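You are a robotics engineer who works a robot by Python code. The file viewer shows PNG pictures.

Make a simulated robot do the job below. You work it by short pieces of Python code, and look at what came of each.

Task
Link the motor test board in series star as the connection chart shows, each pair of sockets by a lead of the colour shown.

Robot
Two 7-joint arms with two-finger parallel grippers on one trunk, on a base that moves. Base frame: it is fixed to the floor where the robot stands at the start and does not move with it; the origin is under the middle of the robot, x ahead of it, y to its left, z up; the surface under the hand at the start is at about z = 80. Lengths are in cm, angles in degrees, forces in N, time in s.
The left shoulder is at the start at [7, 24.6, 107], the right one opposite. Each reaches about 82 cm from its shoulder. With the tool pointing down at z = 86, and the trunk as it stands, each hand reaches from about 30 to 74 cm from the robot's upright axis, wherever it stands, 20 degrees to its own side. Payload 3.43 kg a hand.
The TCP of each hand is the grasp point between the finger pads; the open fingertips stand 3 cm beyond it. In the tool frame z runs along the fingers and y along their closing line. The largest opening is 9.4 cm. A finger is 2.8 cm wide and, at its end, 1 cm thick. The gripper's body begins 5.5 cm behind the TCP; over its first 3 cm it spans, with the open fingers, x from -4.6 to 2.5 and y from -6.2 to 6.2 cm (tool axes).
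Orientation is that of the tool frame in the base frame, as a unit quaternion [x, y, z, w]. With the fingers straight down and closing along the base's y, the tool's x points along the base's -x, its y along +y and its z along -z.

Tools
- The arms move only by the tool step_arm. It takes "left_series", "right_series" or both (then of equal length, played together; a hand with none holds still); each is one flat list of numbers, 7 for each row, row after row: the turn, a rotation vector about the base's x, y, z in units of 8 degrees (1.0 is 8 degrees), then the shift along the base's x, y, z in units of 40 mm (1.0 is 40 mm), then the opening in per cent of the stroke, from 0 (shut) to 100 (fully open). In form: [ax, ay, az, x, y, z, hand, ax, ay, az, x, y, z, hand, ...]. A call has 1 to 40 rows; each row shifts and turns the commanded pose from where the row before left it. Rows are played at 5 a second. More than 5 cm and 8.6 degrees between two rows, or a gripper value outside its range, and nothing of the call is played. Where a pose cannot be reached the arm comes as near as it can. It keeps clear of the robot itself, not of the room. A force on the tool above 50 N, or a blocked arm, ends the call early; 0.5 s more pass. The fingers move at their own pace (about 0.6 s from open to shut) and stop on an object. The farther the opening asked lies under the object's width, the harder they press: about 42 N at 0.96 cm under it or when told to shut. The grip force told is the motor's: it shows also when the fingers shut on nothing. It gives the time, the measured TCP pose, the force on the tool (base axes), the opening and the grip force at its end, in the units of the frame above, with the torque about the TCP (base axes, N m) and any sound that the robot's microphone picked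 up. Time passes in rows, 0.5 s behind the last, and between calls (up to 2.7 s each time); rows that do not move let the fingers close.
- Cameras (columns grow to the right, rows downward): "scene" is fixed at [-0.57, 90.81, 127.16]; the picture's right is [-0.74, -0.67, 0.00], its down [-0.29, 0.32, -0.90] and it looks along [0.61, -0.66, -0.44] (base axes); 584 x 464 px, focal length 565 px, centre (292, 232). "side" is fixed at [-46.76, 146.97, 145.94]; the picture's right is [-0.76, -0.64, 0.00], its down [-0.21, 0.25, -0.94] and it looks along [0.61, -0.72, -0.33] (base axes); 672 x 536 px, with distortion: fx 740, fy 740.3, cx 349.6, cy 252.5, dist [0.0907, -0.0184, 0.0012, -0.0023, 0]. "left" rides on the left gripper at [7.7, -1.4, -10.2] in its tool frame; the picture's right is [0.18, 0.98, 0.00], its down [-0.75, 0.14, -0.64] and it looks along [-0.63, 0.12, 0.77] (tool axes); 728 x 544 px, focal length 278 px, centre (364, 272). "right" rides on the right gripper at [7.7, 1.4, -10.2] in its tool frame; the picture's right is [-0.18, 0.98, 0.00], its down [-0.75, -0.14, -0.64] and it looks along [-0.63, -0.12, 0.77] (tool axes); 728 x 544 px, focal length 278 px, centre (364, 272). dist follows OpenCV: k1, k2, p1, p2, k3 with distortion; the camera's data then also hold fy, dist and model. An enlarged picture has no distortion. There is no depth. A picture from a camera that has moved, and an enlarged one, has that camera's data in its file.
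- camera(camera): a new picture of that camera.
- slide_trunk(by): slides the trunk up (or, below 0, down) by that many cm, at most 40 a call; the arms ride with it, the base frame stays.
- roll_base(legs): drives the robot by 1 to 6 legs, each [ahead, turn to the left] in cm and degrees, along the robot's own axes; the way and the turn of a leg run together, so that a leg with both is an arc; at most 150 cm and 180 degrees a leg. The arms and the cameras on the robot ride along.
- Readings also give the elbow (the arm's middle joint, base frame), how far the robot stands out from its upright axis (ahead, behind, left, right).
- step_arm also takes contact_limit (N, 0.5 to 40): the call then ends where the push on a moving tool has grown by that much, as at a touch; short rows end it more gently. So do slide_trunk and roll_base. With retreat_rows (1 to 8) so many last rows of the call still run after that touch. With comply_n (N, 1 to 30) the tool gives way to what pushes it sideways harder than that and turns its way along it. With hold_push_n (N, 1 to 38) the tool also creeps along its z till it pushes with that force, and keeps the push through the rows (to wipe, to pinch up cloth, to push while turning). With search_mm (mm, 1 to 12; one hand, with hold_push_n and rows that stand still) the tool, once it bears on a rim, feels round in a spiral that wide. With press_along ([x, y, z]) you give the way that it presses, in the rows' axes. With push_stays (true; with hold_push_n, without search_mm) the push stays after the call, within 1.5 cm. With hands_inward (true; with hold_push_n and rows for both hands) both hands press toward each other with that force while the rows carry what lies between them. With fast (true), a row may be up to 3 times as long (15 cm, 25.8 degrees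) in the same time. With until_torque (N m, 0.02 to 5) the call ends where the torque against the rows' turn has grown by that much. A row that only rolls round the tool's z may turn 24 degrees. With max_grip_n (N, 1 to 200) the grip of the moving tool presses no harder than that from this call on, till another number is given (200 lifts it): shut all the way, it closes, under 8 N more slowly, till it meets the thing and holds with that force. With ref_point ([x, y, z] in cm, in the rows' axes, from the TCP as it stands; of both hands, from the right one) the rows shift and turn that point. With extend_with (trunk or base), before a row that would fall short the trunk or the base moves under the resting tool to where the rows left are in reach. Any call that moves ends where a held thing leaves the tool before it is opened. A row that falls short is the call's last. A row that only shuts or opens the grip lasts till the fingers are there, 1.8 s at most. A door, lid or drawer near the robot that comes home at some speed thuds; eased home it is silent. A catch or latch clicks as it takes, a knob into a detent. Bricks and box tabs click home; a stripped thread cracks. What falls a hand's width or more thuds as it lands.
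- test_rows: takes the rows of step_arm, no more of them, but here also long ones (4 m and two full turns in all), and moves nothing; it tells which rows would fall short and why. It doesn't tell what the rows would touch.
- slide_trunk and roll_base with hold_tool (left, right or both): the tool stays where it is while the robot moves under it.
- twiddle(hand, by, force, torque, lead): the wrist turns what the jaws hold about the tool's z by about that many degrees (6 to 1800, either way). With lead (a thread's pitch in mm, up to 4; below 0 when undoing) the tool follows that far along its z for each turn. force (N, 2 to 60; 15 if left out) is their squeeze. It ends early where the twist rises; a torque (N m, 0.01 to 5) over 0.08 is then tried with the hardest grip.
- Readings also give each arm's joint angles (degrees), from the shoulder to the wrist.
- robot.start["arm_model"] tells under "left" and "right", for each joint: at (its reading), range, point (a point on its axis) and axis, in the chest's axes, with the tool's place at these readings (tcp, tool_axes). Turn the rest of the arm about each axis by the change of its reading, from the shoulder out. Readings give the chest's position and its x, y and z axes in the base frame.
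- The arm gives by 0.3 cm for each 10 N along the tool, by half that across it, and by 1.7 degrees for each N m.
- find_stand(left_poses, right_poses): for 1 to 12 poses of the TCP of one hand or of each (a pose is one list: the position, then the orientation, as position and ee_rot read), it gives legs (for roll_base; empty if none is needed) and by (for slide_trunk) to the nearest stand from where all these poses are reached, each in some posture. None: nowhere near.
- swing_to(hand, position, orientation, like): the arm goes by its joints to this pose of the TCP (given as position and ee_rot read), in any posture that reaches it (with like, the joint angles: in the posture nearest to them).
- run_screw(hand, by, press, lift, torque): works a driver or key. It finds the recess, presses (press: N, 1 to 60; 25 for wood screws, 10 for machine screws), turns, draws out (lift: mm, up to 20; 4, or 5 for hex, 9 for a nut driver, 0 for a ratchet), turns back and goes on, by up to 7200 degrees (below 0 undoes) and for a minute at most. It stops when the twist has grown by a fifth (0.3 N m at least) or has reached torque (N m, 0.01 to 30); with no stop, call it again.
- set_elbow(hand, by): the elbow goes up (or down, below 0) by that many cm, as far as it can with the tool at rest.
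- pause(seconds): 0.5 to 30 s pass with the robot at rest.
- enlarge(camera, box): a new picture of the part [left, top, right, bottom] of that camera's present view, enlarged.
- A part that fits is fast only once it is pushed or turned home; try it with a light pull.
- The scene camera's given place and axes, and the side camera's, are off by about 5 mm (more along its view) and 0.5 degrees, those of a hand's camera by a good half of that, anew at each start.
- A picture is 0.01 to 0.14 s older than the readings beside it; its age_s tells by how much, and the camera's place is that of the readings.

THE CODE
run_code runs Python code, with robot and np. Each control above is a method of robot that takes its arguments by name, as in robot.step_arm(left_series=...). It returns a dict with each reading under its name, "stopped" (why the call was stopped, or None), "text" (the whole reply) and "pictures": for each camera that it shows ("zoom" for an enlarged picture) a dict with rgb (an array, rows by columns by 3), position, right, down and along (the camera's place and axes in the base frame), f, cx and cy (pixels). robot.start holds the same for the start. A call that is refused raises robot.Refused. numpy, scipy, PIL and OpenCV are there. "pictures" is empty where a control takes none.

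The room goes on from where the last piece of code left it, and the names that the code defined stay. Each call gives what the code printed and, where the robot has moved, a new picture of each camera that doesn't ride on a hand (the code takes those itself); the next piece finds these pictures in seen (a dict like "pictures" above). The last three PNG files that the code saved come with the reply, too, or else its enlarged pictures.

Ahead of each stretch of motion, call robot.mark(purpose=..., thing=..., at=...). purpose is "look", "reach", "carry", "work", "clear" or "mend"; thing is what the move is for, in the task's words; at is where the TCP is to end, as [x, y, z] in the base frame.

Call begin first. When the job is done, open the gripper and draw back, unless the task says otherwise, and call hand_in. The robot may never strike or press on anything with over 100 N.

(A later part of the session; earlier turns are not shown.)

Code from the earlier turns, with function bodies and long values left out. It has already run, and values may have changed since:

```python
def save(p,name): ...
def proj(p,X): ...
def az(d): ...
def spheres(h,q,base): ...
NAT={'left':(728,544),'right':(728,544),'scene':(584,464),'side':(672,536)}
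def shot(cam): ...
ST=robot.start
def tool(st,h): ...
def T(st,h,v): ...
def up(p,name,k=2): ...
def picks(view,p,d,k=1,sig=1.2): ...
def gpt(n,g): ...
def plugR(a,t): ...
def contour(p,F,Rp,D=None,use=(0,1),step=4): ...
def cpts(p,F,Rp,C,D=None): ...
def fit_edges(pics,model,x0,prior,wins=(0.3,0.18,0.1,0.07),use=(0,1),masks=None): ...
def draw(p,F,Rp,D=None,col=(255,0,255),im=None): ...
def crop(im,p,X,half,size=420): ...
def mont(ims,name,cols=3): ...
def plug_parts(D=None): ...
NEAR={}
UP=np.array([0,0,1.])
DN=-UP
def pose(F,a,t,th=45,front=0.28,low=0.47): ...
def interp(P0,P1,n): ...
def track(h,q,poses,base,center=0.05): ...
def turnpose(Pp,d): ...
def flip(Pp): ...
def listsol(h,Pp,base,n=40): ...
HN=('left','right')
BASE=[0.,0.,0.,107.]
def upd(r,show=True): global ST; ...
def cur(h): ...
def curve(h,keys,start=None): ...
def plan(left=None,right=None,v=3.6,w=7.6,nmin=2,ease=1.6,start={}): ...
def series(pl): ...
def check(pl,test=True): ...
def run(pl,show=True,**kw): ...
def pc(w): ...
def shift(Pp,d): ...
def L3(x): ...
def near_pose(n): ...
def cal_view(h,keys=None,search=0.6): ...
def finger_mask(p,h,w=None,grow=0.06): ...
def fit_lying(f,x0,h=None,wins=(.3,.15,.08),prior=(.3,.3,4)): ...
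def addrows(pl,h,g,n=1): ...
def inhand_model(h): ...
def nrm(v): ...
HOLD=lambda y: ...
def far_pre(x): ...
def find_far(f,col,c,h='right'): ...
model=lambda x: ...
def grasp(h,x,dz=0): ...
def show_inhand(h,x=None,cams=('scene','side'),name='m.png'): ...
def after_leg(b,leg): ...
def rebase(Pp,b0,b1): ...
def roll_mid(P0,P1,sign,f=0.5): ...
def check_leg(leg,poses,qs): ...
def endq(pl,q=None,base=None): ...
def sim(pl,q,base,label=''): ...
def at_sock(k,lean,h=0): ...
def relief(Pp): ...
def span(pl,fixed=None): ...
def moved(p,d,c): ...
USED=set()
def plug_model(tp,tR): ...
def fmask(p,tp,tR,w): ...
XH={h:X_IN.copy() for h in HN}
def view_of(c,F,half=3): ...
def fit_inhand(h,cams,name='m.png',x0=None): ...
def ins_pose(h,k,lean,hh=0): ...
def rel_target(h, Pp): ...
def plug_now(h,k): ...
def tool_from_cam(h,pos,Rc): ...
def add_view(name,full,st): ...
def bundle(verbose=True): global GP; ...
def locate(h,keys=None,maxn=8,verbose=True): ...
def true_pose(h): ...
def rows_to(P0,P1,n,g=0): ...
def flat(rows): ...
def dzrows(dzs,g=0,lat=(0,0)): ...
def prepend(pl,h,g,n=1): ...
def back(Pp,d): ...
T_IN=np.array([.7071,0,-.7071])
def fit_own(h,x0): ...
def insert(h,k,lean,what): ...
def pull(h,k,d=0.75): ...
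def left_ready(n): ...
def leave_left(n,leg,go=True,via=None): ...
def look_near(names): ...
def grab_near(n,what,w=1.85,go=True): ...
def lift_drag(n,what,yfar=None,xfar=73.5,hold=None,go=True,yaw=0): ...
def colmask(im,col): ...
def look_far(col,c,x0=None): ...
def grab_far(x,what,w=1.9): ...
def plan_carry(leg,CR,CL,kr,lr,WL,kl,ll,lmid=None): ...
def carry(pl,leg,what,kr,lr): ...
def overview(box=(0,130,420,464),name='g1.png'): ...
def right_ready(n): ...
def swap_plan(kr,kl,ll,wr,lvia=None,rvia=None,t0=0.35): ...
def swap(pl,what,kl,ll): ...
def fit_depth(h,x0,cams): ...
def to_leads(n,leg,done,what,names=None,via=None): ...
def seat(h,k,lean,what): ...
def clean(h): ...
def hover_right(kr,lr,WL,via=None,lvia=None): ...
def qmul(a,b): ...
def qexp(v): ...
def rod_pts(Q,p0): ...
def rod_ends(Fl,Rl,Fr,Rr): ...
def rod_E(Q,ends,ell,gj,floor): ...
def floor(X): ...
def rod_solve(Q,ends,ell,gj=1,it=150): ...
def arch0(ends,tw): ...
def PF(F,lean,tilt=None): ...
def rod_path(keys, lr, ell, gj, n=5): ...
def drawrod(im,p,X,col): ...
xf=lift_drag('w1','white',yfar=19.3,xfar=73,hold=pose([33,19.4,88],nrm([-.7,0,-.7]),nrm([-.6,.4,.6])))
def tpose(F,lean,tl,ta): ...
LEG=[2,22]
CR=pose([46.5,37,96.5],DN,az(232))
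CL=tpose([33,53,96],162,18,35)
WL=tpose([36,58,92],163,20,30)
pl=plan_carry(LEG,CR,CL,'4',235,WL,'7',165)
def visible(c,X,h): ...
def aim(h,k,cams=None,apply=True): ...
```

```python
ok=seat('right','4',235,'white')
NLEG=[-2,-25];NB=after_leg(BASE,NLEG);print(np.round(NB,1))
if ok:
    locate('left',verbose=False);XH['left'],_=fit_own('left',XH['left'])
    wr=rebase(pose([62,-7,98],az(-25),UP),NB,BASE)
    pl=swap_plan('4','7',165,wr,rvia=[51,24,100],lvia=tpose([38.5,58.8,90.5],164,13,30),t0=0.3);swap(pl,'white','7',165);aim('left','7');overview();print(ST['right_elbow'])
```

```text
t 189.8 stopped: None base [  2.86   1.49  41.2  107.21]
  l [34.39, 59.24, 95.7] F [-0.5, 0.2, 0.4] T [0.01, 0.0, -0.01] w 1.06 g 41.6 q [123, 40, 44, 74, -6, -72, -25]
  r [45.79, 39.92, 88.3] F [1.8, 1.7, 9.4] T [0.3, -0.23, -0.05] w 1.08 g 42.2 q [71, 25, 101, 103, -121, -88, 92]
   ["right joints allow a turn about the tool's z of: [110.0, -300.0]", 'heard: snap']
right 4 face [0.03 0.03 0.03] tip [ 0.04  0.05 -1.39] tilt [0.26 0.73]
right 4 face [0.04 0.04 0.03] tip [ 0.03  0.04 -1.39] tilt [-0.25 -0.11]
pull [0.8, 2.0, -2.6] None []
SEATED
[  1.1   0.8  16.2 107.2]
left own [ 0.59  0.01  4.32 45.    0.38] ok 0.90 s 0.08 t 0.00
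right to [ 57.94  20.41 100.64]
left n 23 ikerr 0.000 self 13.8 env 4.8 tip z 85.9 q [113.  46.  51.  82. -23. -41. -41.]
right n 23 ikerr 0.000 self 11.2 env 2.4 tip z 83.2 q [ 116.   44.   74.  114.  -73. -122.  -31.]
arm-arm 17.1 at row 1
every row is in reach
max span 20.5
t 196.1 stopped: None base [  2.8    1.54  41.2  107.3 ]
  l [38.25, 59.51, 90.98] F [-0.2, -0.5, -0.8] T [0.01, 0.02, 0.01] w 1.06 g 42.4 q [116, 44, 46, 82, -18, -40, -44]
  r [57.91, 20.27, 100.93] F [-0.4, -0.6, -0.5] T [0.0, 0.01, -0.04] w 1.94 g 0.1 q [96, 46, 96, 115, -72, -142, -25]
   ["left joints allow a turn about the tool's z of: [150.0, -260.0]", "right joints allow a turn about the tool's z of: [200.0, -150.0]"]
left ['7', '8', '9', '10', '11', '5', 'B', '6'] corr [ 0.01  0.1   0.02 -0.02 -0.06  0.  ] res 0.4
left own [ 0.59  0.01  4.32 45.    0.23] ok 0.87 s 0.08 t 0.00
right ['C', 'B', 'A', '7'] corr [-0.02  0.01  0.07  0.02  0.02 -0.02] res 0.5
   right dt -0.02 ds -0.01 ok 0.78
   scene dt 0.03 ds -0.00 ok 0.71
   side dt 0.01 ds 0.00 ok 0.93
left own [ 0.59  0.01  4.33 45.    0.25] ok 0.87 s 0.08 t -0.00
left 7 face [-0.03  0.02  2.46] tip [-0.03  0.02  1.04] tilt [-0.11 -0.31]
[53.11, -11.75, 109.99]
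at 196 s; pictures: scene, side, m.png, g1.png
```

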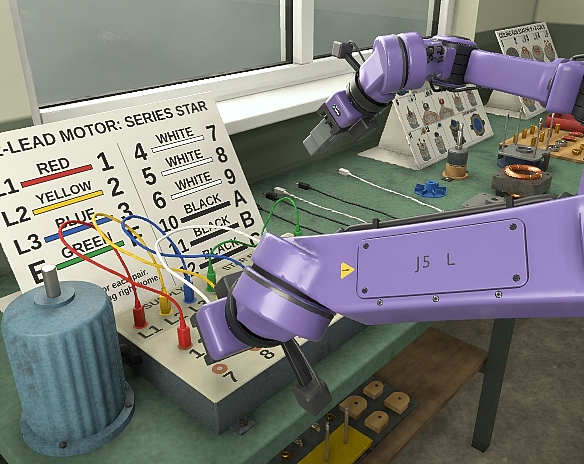

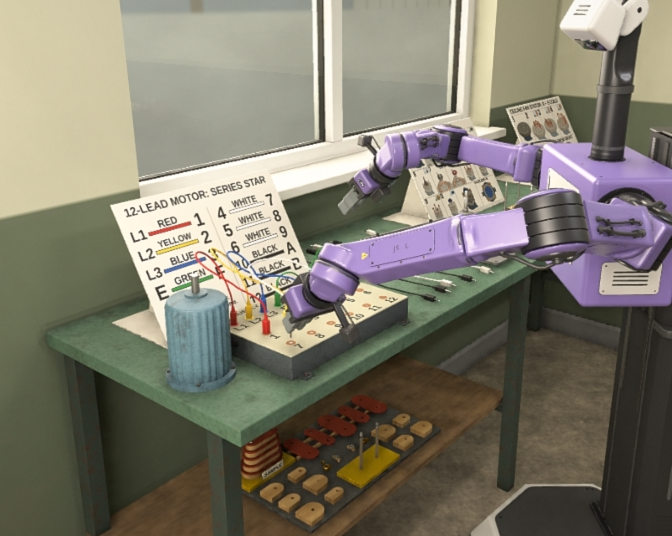

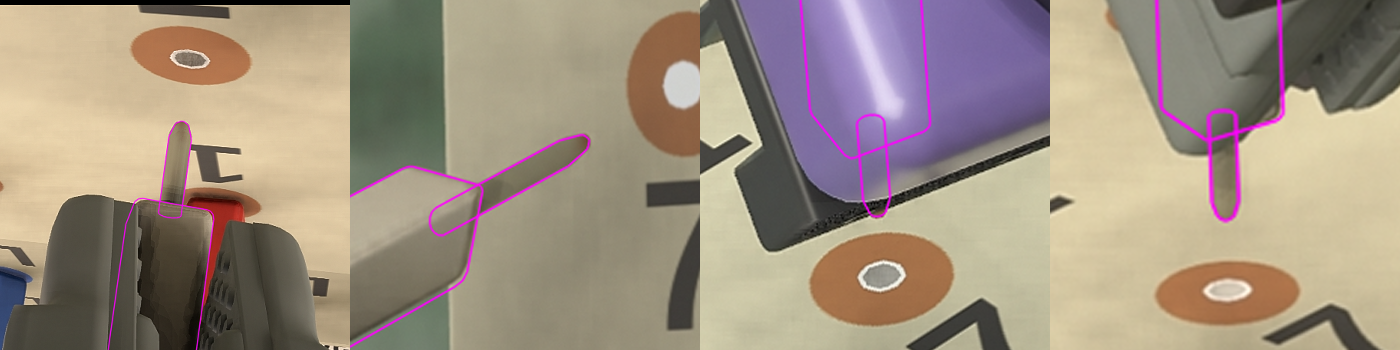

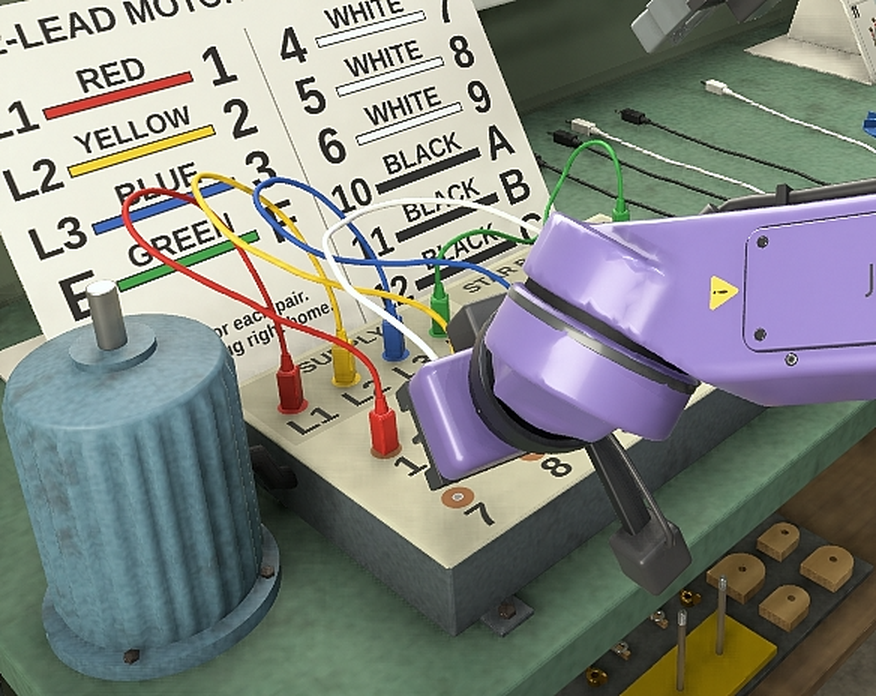

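```python
ok=seat('left','7',165,'white')
if ok: o=to_leads('k1',NLEG,'white','black',['k1','k2'])
```

```text
t 199.2 stopped: None base [  2.89   1.6   41.19 107.27]
  l [38.23, 59.59, 88.59] F [0.1, -0.3, 8.8] T [-0.1, -0.17, -0.03] w 1.06 g 42.3 q [112, 44, 47, 82, -19, -37, -48]
  r [57.75, 20.05, 100.91] F [0.5, 0.2, 0.3] T [0.01, -0.02, 0.01] w 1.94 g 0.1 q [96, 46, 96, 115, -72, -142, -25]
   ["left joints allow a turn about the tool's z of: [150.0, -270.0]", 'heard: snap']
left 7 face [-0.02 -0.    0.04] tip [ 0.    0.   -1.38] tilt [0.72 0.19]
left 7 face [ 0.01 -0.01  0.03] tip [ 0.01 -0.01 -1.39] tilt [0.17 0.18]
pull [2.4, -1.4, 0.5] None []
SEATED
to [28.69 40.51 99.89] [np.float64(1.1394734168462732), np.float64(0.6173685777708877), 16.192932043566664, 107.35]
left n 16 ikerr 0.000 self 8.4 env 4.9 tip z 83.6 q [146.  13.  35.  95.   4. -96.  51.]
arm-arm 15.2 at row 15
every row is in reach
env along leg [13.5 12.9 11.4 10.3  9.6  9.4  9.4  9.4  9.4]
t 206.3 stopped: None base [  1.17   0.73  16.32 107.39]
  l [40.93, 25.1, 99.87] F [0.4, -0.4, -0.1] T [0.01, -0.03, -0.02] w 1.93 g 0.0 q [151, 6, 28, 95, 12, -93, 42]
  r [58.94, -5.71, 100.89] F [0.8, -0.3, -0.1] T [-0.03, -0.03, 0.03] w 1.94 g 0.1 q [96, 46, 95, 115, -72, -142, -25]
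left ['12', '11', '5', '10'] corr [ 0.1   0.05  0.09  0.01 -0.08 -0.02] res 0.5
k1 [ 37.51  16.03 179.91] [-0.01  0.03 -0.11] ok 0.90
k2 [ 38.52   9.95 180.04] [-0.03  0.08  1.  ] ok 0.48
at 206 s; pictures: scene, side, m.png, f.png, g1.png
```

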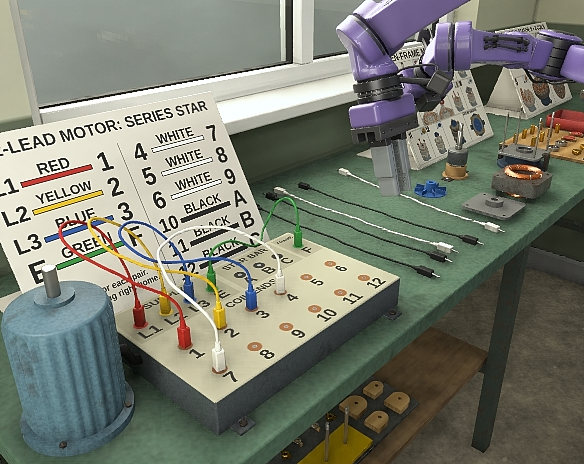

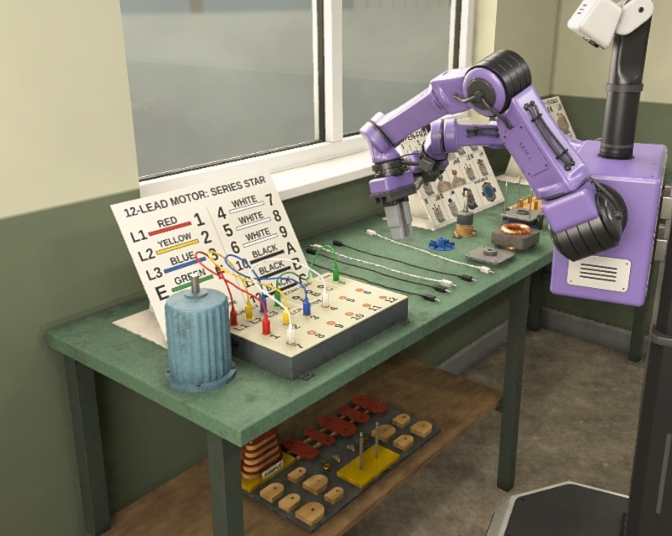

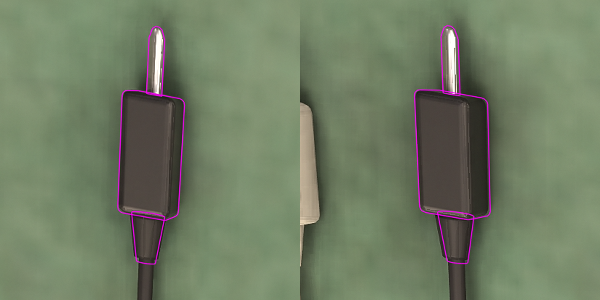

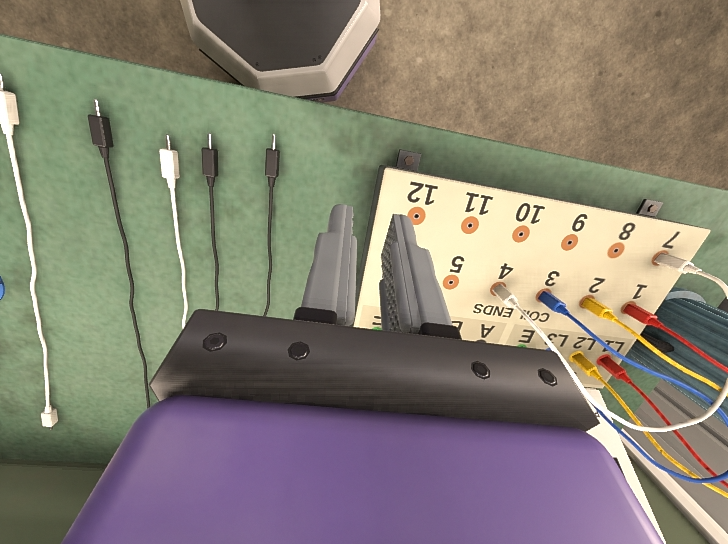

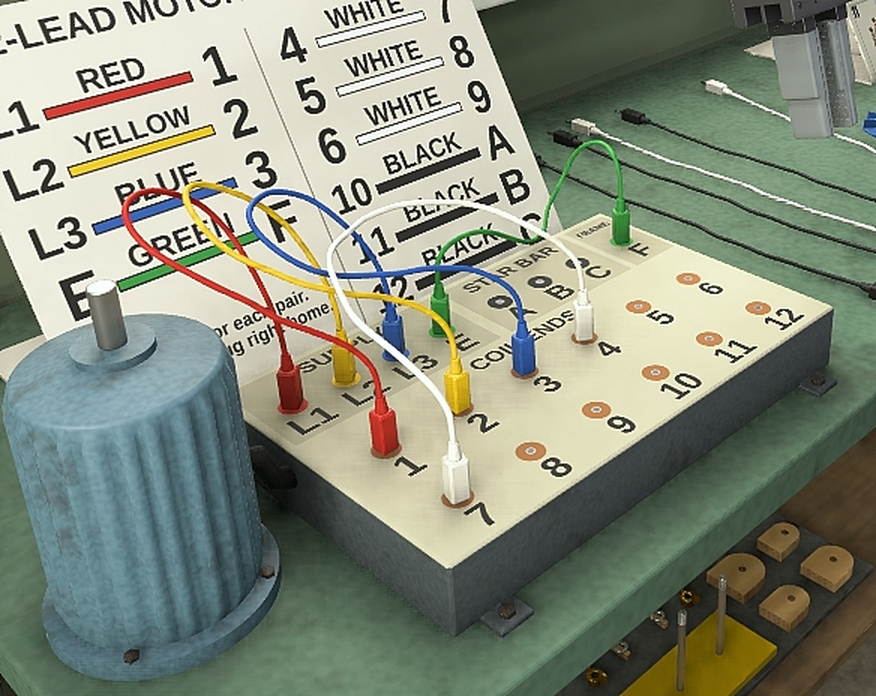

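```python
def seat(h,k,lean,what):
    r,fc=insert(h,k,lean,what)
    ok=r['stopped'] is None and fc[2]<0.15 and 'snap' in r['text']
    if ok:
        d=0.72
        r=robot.step_arm(**{h+'_series':flat(dzrows([d*.55,d*.45,0,0]))});upd(r,False);locate(h,verbose=False);fc,_=plug_now(h,k);print('pull',r[h+'_contact_force'],r['stopped'],[l for l in r['text'].split('\n') if 'heard' in l])
        ok=fc[2]<0.15
    if ok: USED.add(k)
    print('SEATED' if ok else 'NOT SEATED');return ok
NEAR['k1']=o['k1']
r=grab_near('k1','black',2.1)
assert 0.95<ST['left_width']<1.2
xf=lift_drag('k1','black',yfar=16.2,xfar=73.3,hold=pose([33.5,16.5,88],nrm([-.7,0,-.7]),nrm([-.6,.4,.6])));print(ST['right_elbow'])
```

```text
left n 12 ikerr 0.000 self 4.7 env 5.4 tip z 80.2 q [ 108.   -6.   39.   67.   16. -117.   65.]
arm-arm 9.4 at row 5
every row is in reach
t 209.4 stopped: None base [  1.17   0.76  16.33 107.36]
  l [40.91, 15.98, 83.22] F [0.1, -0.2, 0.6] T [-0.01, -0.03, -0.01] w 1.09 g 42.0 q [112, -12, 30, 67, 26, -114, 58]
  r [58.94, -5.69, 100.89] F [0.0, 0.7, -0.3] T [0.0, -0.02, -0.03] w 1.94 g 0.0 q [96, 46, 95, 115, -72, -142, -25]
   ["left joints allow a turn about the tool's z of: [290.0, -60.0]"]
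left ['12', '6'] corr [-0.03  0.06 -0.03  0.03  0.02 -0.03] res 0.8
left own [ 0.54 -0.01  4.27 45.    0.26] ok 0.82 s 0.01 t -0.00
off [ 0.02 -0.02 -0.  ]
left n 16 ikerr 0.000 self 4.2 env 6.2 tip z 81.0 q [137.  35.  48. 125. -30. -60.  42.]
right n 16 ikerr 0.000 self 8.8 env 9.0 tip z 85.7 q [  96.   11.   74.   79. -101.  -89.  -60.]
arm-arm 7.6 at row 15
every row is in reach
t 213.4 stopped: None base [  1.16   0.77  16.33 107.43]
  l [34.21, 17.72, 92.19] F [-0.4, 0.3, -0.4] T [0.01, -0.01, 0.05] w 1.09 g 42.1 q [150, 23, 36, 125, -12, -50, 22]
  r [64.28, 16.16, 88.89] F [-0.6, -0.5, 0.3] T [-0.02, 0.0, 0.01] w 1.94 g 0.1 q [80, 13, 94, 79, -113, -101, -64]
   ["left joints allow a turn about the tool's z of: [280.0, -200.0]", "right joints allow a turn about the tool's z of: [270.0, -110.0]"]
far [73.27 16.06  0.97] [73.26 16.04 -0.16] ok 0.71
[43.25, -16.42, 102.65]
at 213 s; pictures: scene, side, m.png
```

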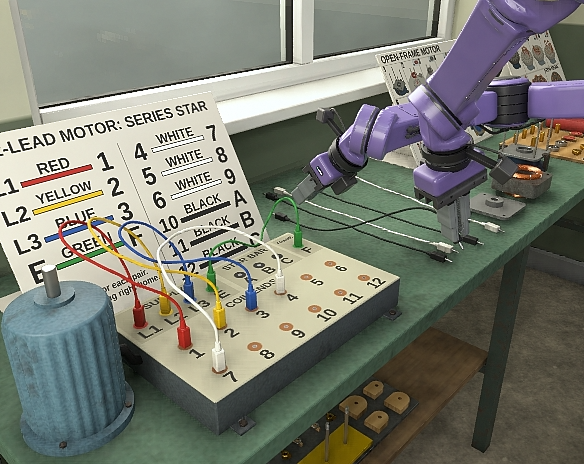

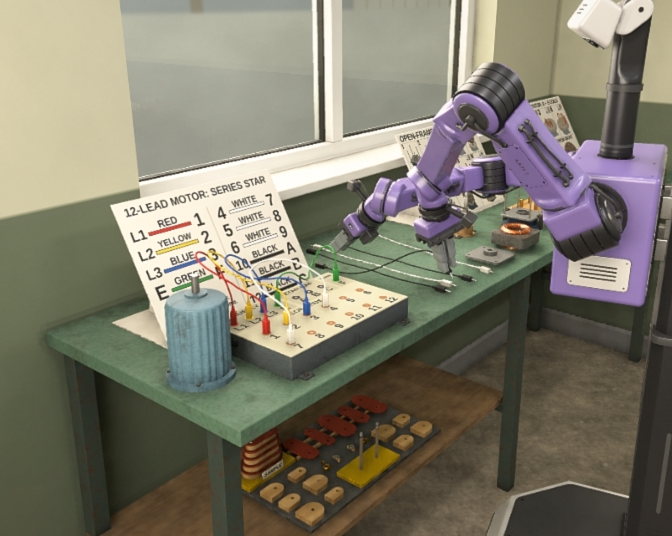

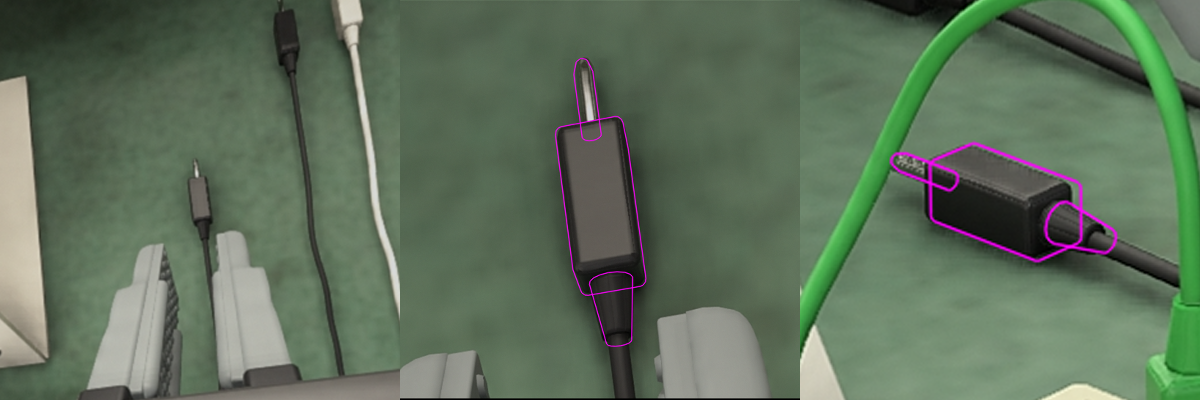

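```python
r=grab_far(xf+[-0.04,0,0],'black',2.1)
LEG=[0,22];CR=pose([50,36,96.5],DN,az(232));CL=tpose([31,45,96],158,16,85);WL=tpose([34,45,92],158,18,90)
pl=plan_carry(LEG,CR,CL,'A',233,WL,'10',158)
```

```text
right n 9 ikerr 0.000 self 8.0 env 5.4 tip z 80.2 q [  86.    7.   77.   62. -112.  -79.  -71.]
arm-arm 7.9 at row 0
every row is in reach
t 215.7 stopped: None base [  1.22   0.69  16.32 107.41]
  l [34.2, 17.72, 92.19] F [-0.3, 0.2, -0.6] T [0.0, -0.01, 0.01] w 1.09 g 42.3 q [150, 23, 36, 125, -12, -50, 22]
  r [69.97, 16.1, 83.28] F [0.2, -0.2, 0.8] T [0.01, -0.02, 0.02] w 1.04 g 42.2 q [77, 8, 91, 61, -121, -85, -75]
   ["right joints allow a turn about the tool's z of: [270.0, -100.0]"]
right own [ 0.48 -0.    4.22 45.   -1.36] ok 0.75 s -0.07 t 0.00
off [ 0.13  0.12 -0.01]
stand [  1.2   0.7  38.3 107.4]
now-frame targets [57.39 13.83 99.89] [43.94 33.26 99.05]
left n 22 ikerr 0.000 self 10.7 env 11.4 tip z 87.5 q [121.  72.  61. 112. -28. -57. -17.]
right n 22 ikerr 0.000 self 8.1 env 6.2 tip z 81.2 q [103.  32.  85. 107. -96. -81.  92.]
arm-arm 10.6 at row 3
every row is in reach
span [34. 30. 28. 26. 24. 22. 21. 21.] max 34.4
env along leg [12.4 12.7 13.  13.5 14.  14.3 14.8 15.3 14.7]
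hover l n 5 ikerr 0.000 self 17.3 env 13.3 q [112.  67.  63. 107. -26. -49. -26.] elb [-14.  53. 111.]
hover r n 5 ikerr 0.000 self 10.6 env 5.0 q [  95.   22.   79.   85. -107.  -64.   81.] elb [ 49.  -3. 109.]
hover arm-arm 12.6 at row 4
ins r n 3 ikerr 0.000 self 10.5 env 2.6 q [  94.   21.   76.   84. -110.  -61.   83.] elb [ 49.  -3. 109.]
ins arm-arm 12.3 at row 2
left l n 10 ikerr 0.000 self 14.9 env 6.1 q [114.  47.  52. 106. -56. -27. -14.] elb [ -5.  52. 114.]
left r n 10 ikerr 0.000 self 10.6 env 3.3 q [111.  66.  76. 120. -93. -67.  66.] elb [ 48. -26. 112.]
left arm-arm 11.4 at row 1
at 216 s; pictures: scene, side, m.png
```

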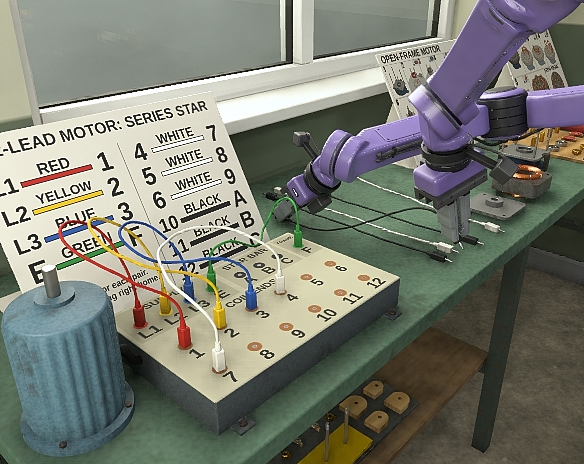

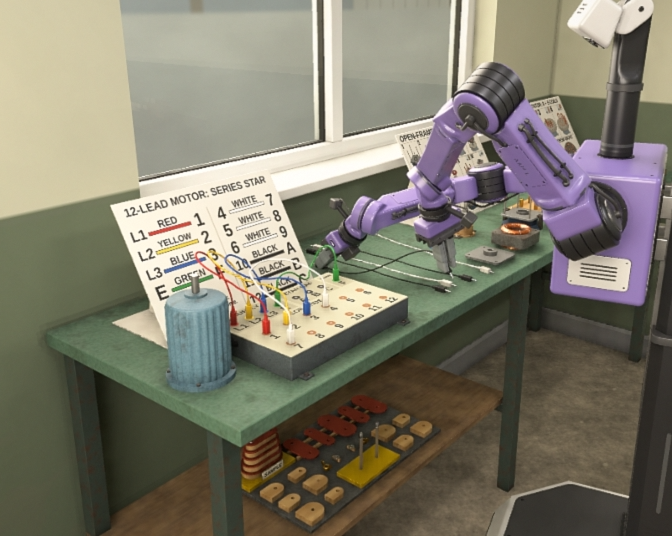

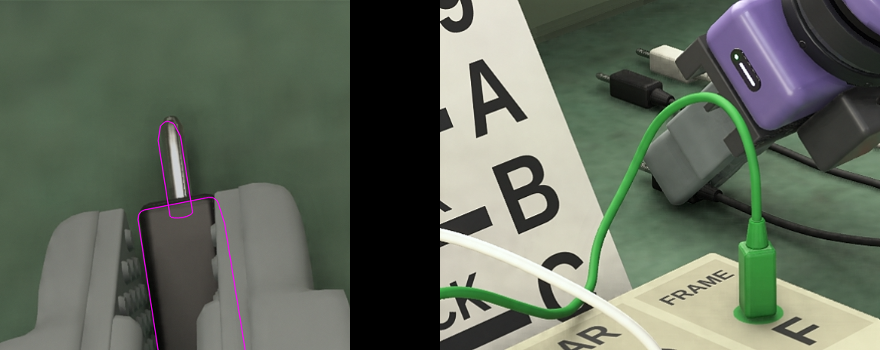

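```python
carry(pl,LEG,'black','A',233);save(shot('right'),'f.png');print(ST['right_elbow'])
hover_right('A',233,WL)
aim('right','A');overview();print(ST['right_elbow'])
```

```text
t 222.7 stopped: None base [  1.07   0.7   38.37 107.32]
  l [28.5, 46.82, 98.98] F [-0.8, -0.2, -0.8] T [0.02, 0.0, 0.02] w 1.09 g 42.1 q [140, 66, 38, 112, -17, -51, -28]
  r [48.18, 34.05, 99.9] F [0.1, 0.6, 0.4] T [0.01, 0.0, -0.05] w 1.04 g 41.9 q [71, 26, 120, 107, -105, -108, 86]
[48.71, -6.03, 99.6]
right ['C', 'B', 'A', '9', '8'] corr [-0.05  0.09  0.07 -0.09 -0.04  0.01] res 0.7
right own [ 0.53  0.    4.27 45.   -0.88] ok 0.88 s 0.01 t -0.00
left n 6 ikerr 0.000 self 16.9 env 13.3 tip z 90.4 q [125.  62.  47. 107. -16. -45. -35.]
right n 6 ikerr 0.000 self 10.7 env 5.0 tip z 85.8 q [  77.   22.  102.   85. -115.  -77.   75.]
arm-arm 12.7 at row 5
every row is in reach
span [21. 22.] max 21.9
t 224.5 stopped: None base [  1.09   0.67  38.37 107.29]
  l [31.74, 47.15, 95.01] F [-0.7, -0.5, 0.2] T [-0.03, -0.03, -0.01] w 1.09 g 42.0 q [128, 60, 43, 106, -12, -45, -38]
  r [53.56, 40.5, 90.81] F [-0.2, 0.2, 0.4] T [0.02, 0.01, 0.01] w 1.04 g 42.2 q [66, 18, 116, 85, -121, -84, 70]
   ["left joints allow a turn about the tool's z of: [150.0, -260.0]", "right joints allow a turn about the tool's z of: [120.0, -250.0]"]
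right ['B', 'A', 'C'] corr [-0.05  0.   -0.04 -0.06 -0.01 -0.09] res 0.3
right own [ 0.53  0.01  4.27 45.   -0.76] ok 0.98 s 0.00 t -0.00
left ['9', '10', '8', '11', '12', '5', '6', 'A'] corr [ 0.03 -0.    0.01  0.06 -0.07 -0.01] res 0.6
   left dt 0.01 ds 0.02 ok 0.90
   scene dt -0.00 ds -0.00 ok 0.76
   side dt -0.02 ds -0.04 ok 0.85
right own [ 0.53  0.    4.27 45.   -0.74] ok 0.95 s 0.00 t -0.00
right A face [ 0.03 -0.04  2.36] tip [ 0.03 -0.04  0.94] tilt [-0.06 -0.19]
[46.42, -3.13, 97.06]
at 225 s; pictures: scene, side, f.png, m.png, g1.png
```

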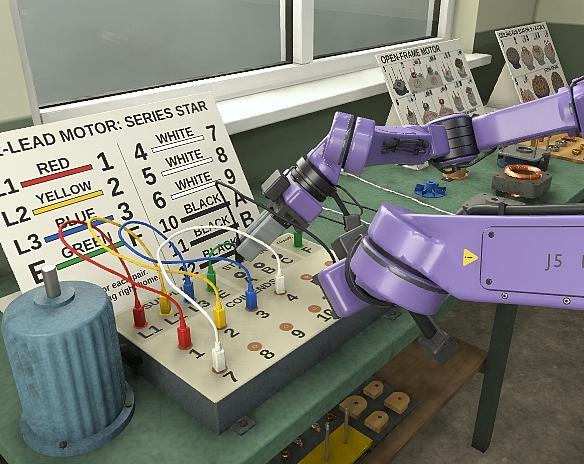

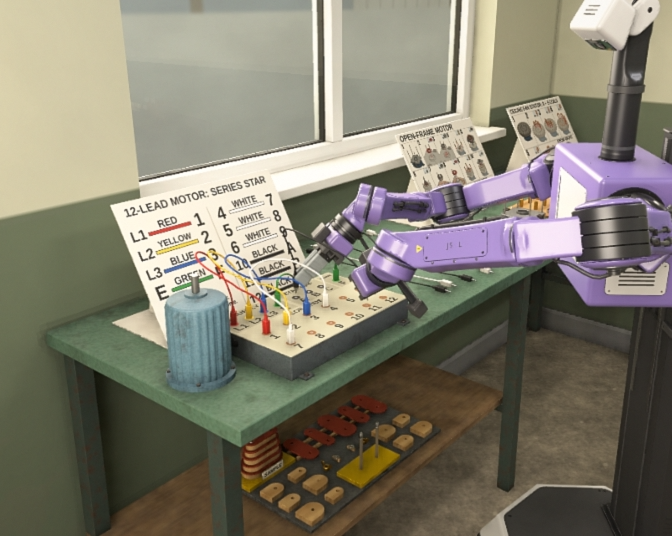

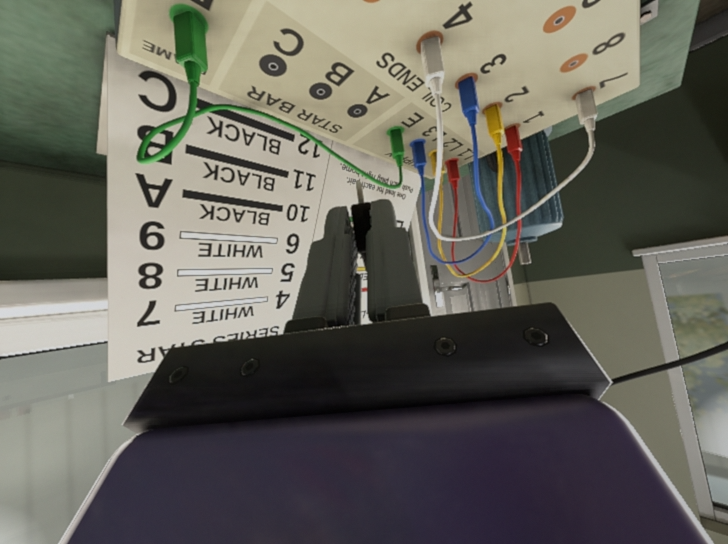

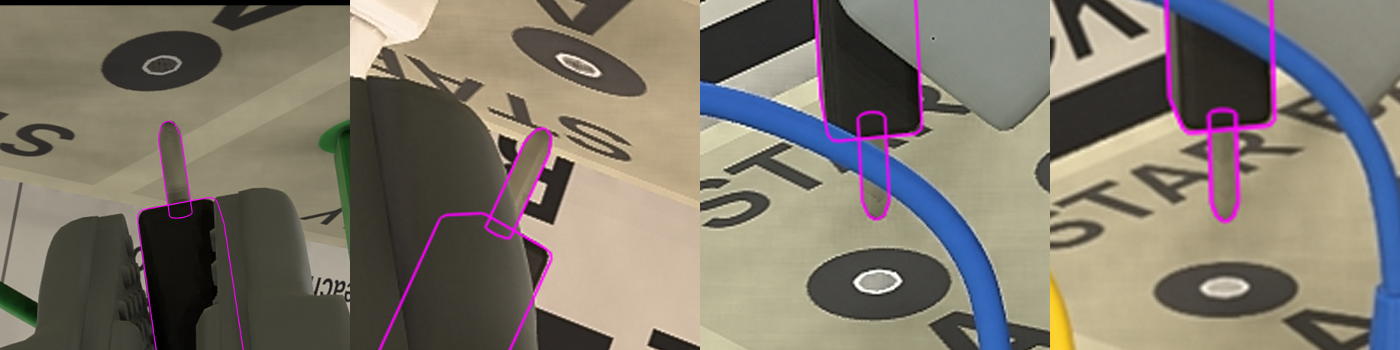

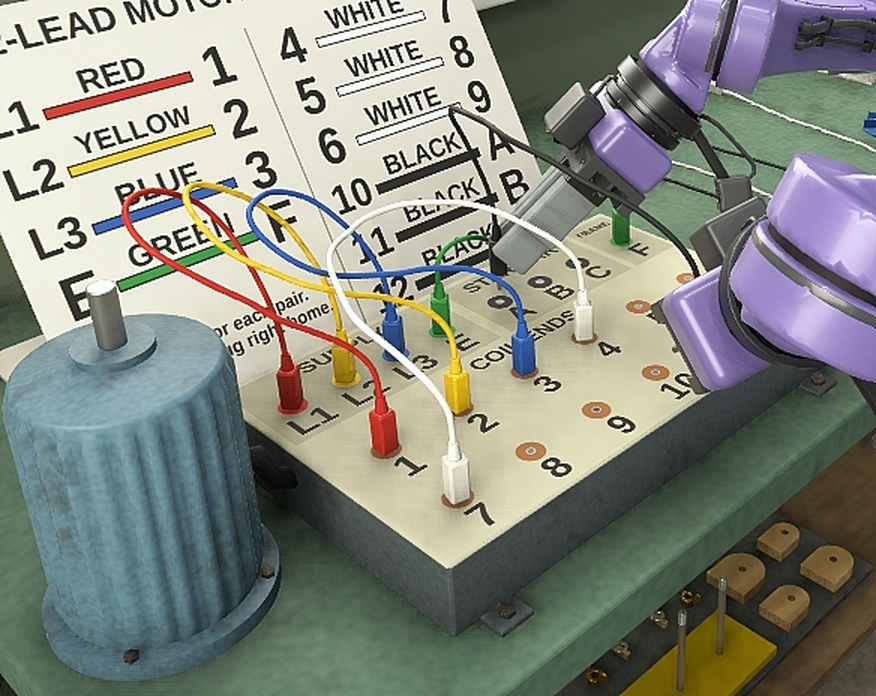

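```python
robot.mark(purpose='carry',thing='black lead to socket A',at=L3(ins_pose('right','A',233)[0]))
r=upd(robot.set_elbow(hand='right',by=15));print(ST['right_elbow'])
fc,tip=aim('right','A')
assert np.abs(tip[:2]).max()<0.6 and tip[2]>0.5
ok=seat('right','A',233,'black')
NLEG=[0,-34];NB=after_leg(BASE,NLEG);print(np.round(NB,1))
if ok:
    locate('left',verbose=False);XH['left'],_=fit_own('left',XH['left'])
    wr=rebase(pose([62,-16,98],az(-22),UP),NB,BASE)
    pl=swap_plan('A','10',158,wr,rvia=[54,27,100],lvia=tpose([38,43,91],158,16,92),t0=0.35)
```

```text
t 226.3 stopped: None base [  1.27   0.64  38.36 107.59]
  l [31.77, 47.16, 94.99] F [-0.3, 0.3, -0.6] T [-0.06, 0.01, 0.01] w 1.09 g 41.9 q [127, 60, 43, 106, -12, -45, -38]
  r [53.59, 40.51, 90.77] F [1.5, 0.6, 0.1] T [0.02, 0.0, 0.0] w 1.04 g 41.8 q [100, 21, 72, 85, -105, -59, 83]
[48.47, -3.05, 111.8]
right ['B', 'A', 'C'] corr [-0.04  0.   -0.05 -0.03 -0.03 -0.05] res 0.2
right own [ 0.53  0.01  4.27 45.   -0.75] ok 0.95 s 0.00 t -0.00
   scene dt -0.00 ds -0.03 ok 0.71
   side dt -0.02 ds -0.05 ok 0.80
right own [ 0.52  0.    4.28 45.   -0.71] ok 0.96 s 0.00 t -0.02
right A face [ 0.06 -0.    2.33] tip [ 0.05 -0.01  0.91] tilt [-0.16 -0.1 ]
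t 229.3 stopped: None base [  1.11   0.69  38.36 107.57]
  l [31.67, 47.21, 94.98] F [-0.5, -0.3, -0.1] T [0.02, 0.01, -0.04] w 1.09 g 42.2 q [127, 60, 43, 106, -12, -45, -38]
  r [53.47, 40.5, 88.5] F [1.9, 2.4, 8.2] T [0.27, -0.2, -0.02] w 1.04 g 42.1 q [98, 20, 70, 85, -110, -56, 86]
   ["right joints allow a turn about the tool's z of: [90.0, -270.0]", 'heard: snap']
right A face [-0.    0.    0.09] tip [ 0.01  0.02 -1.33] tilt [0.49 0.75]
right A face [0.02 0.01 0.08] tip [ 0.01  0.02 -1.34] tilt [-0.04  0.14]
pull [1.3, 0.9, -2.7] None []
SEATED
[  1.2   0.7   4.4 107.6]
left own [ 0.55  0.01  4.29 45.    0.31] ok 0.86 s 0.03 t 0.00
right to [ 57.61  20.15 100.64]
left n 24 ikerr 0.000 self 14.1 env 8.4 tip z 85.9 q [125.  42.  42. 107. -38. -23. -27.]
right n 24 ikerr 0.000 self 10.3 env 2.7 tip z 83.5 q [ 122.   43.   65.  113.  -84. -100.  -52.]
arm-arm 12.0 at row 3
every row is in reach
max span 22.4
at 230 s; pictures: scene, side, m.png
```

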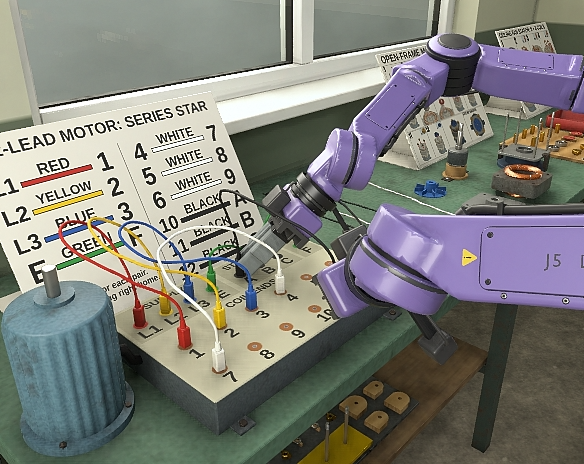

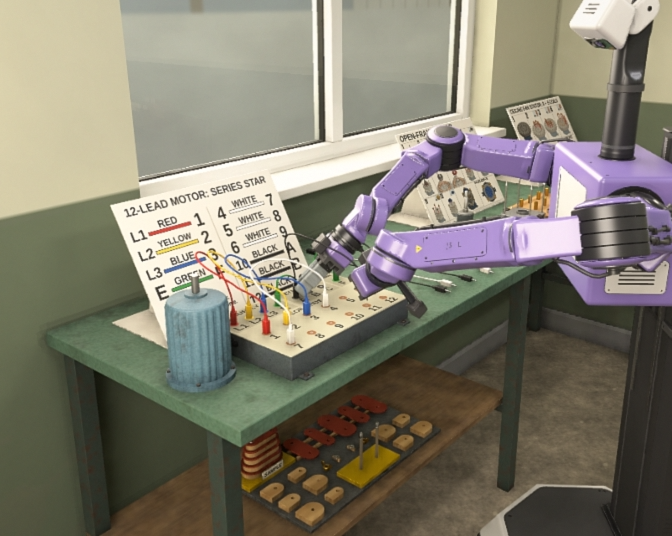

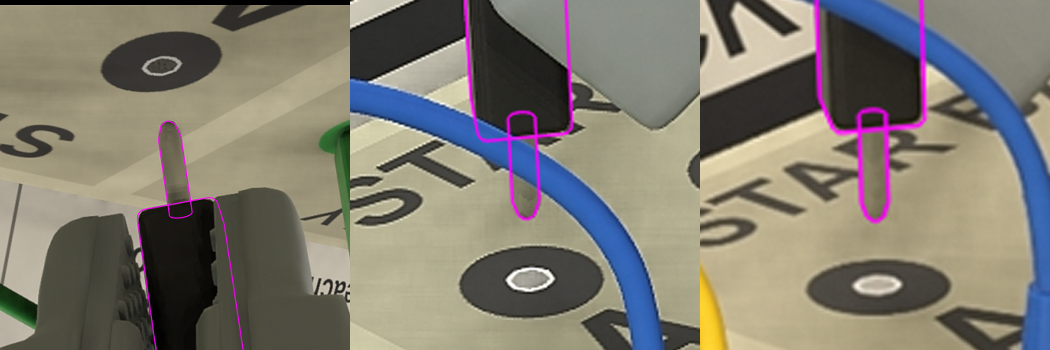

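```python
swap(pl,'black','10',158);aim('left','10');overview();print(ST['right_elbow'])
```

```text
t 235.9 stopped: None base [  1.19   0.65  38.36 107.23]
  l [38.36, 42.97, 90.81] F [0.4, -0.3, 0.2] T [0.01, -0.01, -0.01] w 1.09 g 41.9 q [129, 39, 37, 107, -27, -20, -37]
  r [57.47, 19.92, 100.8] F [-1.0, 0.1, -0.1] T [0.01, -0.02, 0.01] w 1.95 g 0.0 q [120, 44, 69, 113, -83, -103, -52]
   ["left joints allow a turn about the tool's z of: [170.0, -280.0]", "right joints allow a turn about the tool's z of: [220.0, -120.0]"]
left ['10', '9', '11', '8', '5', '12', '6'] corr [ 0.03  0.15  0.04 -0.04 -0.    0.02] res 0.4
left own [ 0.55  0.01  4.28 45.    0.31] ok 0.91 s 0.02 t 0.00
   scene dt 0.07 ds -0.01 ok 1.00
   side dt 0.06 ds -0.02 ok 0.94
left own [ 0.58 -0.    4.23 45.    0.38] ok 0.93 s 0.01 t 0.06
left 10 face [-0.09 -0.04  2.5 ] tip [-0.07 -0.04  1.08] tilt [0.55 0.01]
[48.79, -15.55, 117.72]
at 236 s; pictures: scene, side, m.png, g1.png
```

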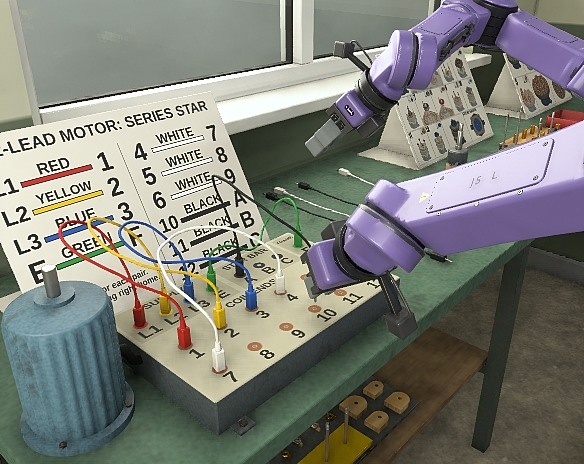

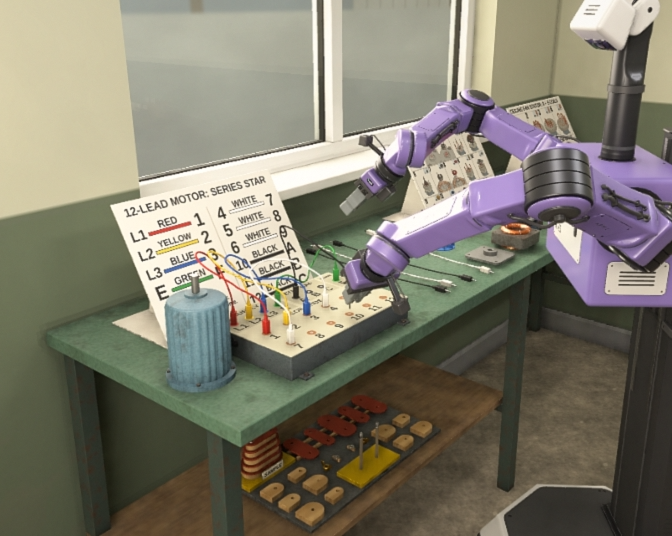

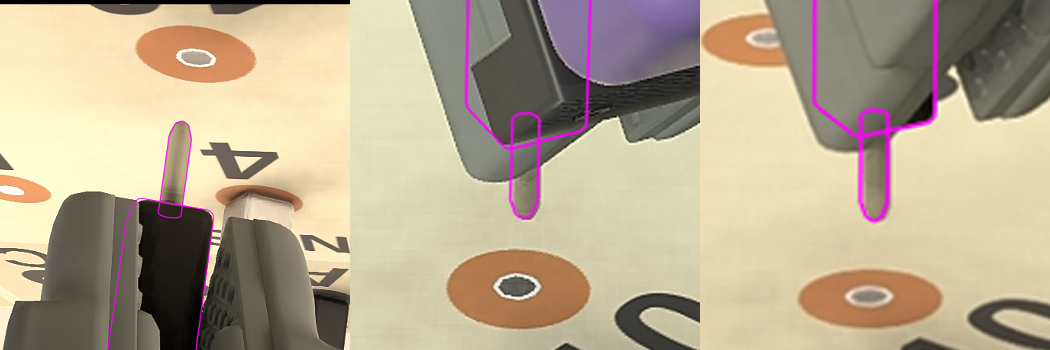

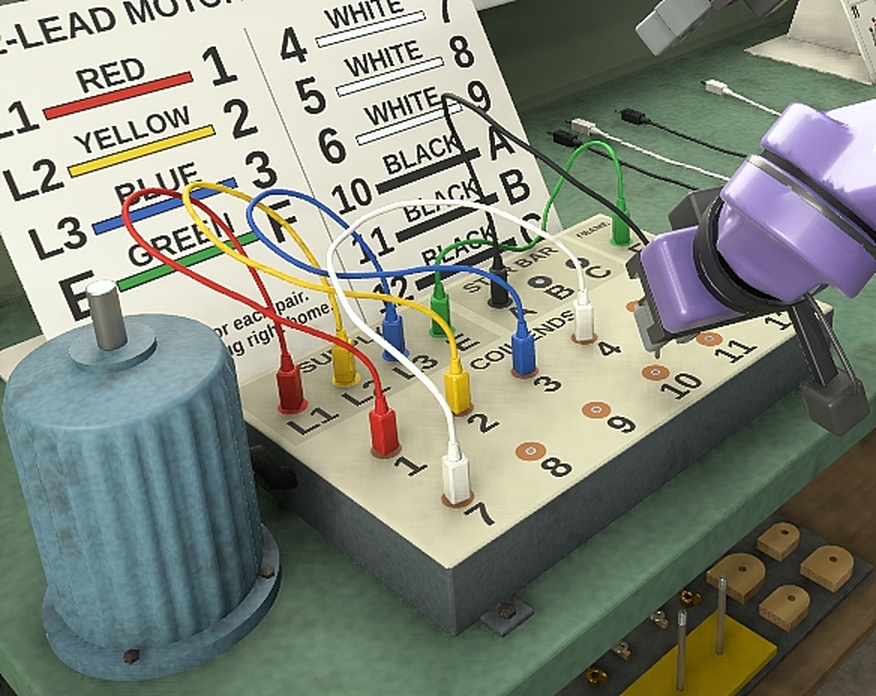

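```python
ok=seat('left','10',158,'black')
if ok: o=to_leads('w2',NLEG,'black','white',['k2','w2','k3'])
```

```text
t 238.9 stopped: None base [  1.15   0.65  38.36 107.45]
  l [38.36, 43.12, 88.43] F [-0.2, 1.4, 10.9] T [-0.01, -0.27, 0.07] w 1.09 g 41.4 q [125, 39, 37, 106, -28, -17, -39]
  r [57.49, 20.08, 100.93] F [0.0, 0.0, 0.2] T [0.02, -0.03, -0.01] w 1.95 g 0.1 q [120, 44, 69, 113, -83, -103, -52]
   ["left joints allow a turn about the tool's z of: [170.0, -290.0]", 'heard: snap']
left 10 face [-0.01  0.    0.03] tip [ 0.01  0.01 -1.39] tilt [0.7 0.1]
left 10 face [-0.    0.    0.03] tip [-0.    0.01 -1.39] tilt [-0.07  0.22]
pull [2.8, 1.7, -1.7] None []
SEATED
to [27.73 35.79 99.89] [np.float64(1.25), np.float64(0.63), 4.352885492977784, 107.42]
left n 17 ikerr 0.000 self 8.1 env 6.1 tip z 83.4 q [151.  12.  32. 101.   9. -90.  58.]
arm-arm 14.6 at row 16
every row is in reach
env along leg [13.7 15.3 15.3 15.5 16.  16.7 17.4 14.4 10.3]
t 246.6 stopped: None base [  1.22   0.62   4.39 107.45]
  l [42.75, 15.02, 100.05] F [0.3, 0.7, 1.0] T [0.03, -0.03, 0.03] w 1.93 g 0.2 q [157, 1, 23, 101, 21, -88, 46]
  r [58.73, -14.71, 100.77] F [0.9, -0.2, 0.0] T [0.01, 0.01, 0.02] w 1.95 g 0.0 q [120, 44, 69, 113, -83, -103, -52]
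left ['12', '6', '11', '5'] corr [ 0.08 -0.06  0.02  0.02 -0.02 -0.04] res 0.4
k2 [ 38.56   9.92 179.76] [0.01 0.04 0.72] ok 0.86
w2 [ 39.39   6.01 180.1 ] [-0.    0.04  0.12] ok 0.96
k3 [ 37.52   0.03 180.51] [-0.03  0.05  0.51] ok 0.58
at 247 s; pictures: scene, side, m.png, f.png, g1.png
```

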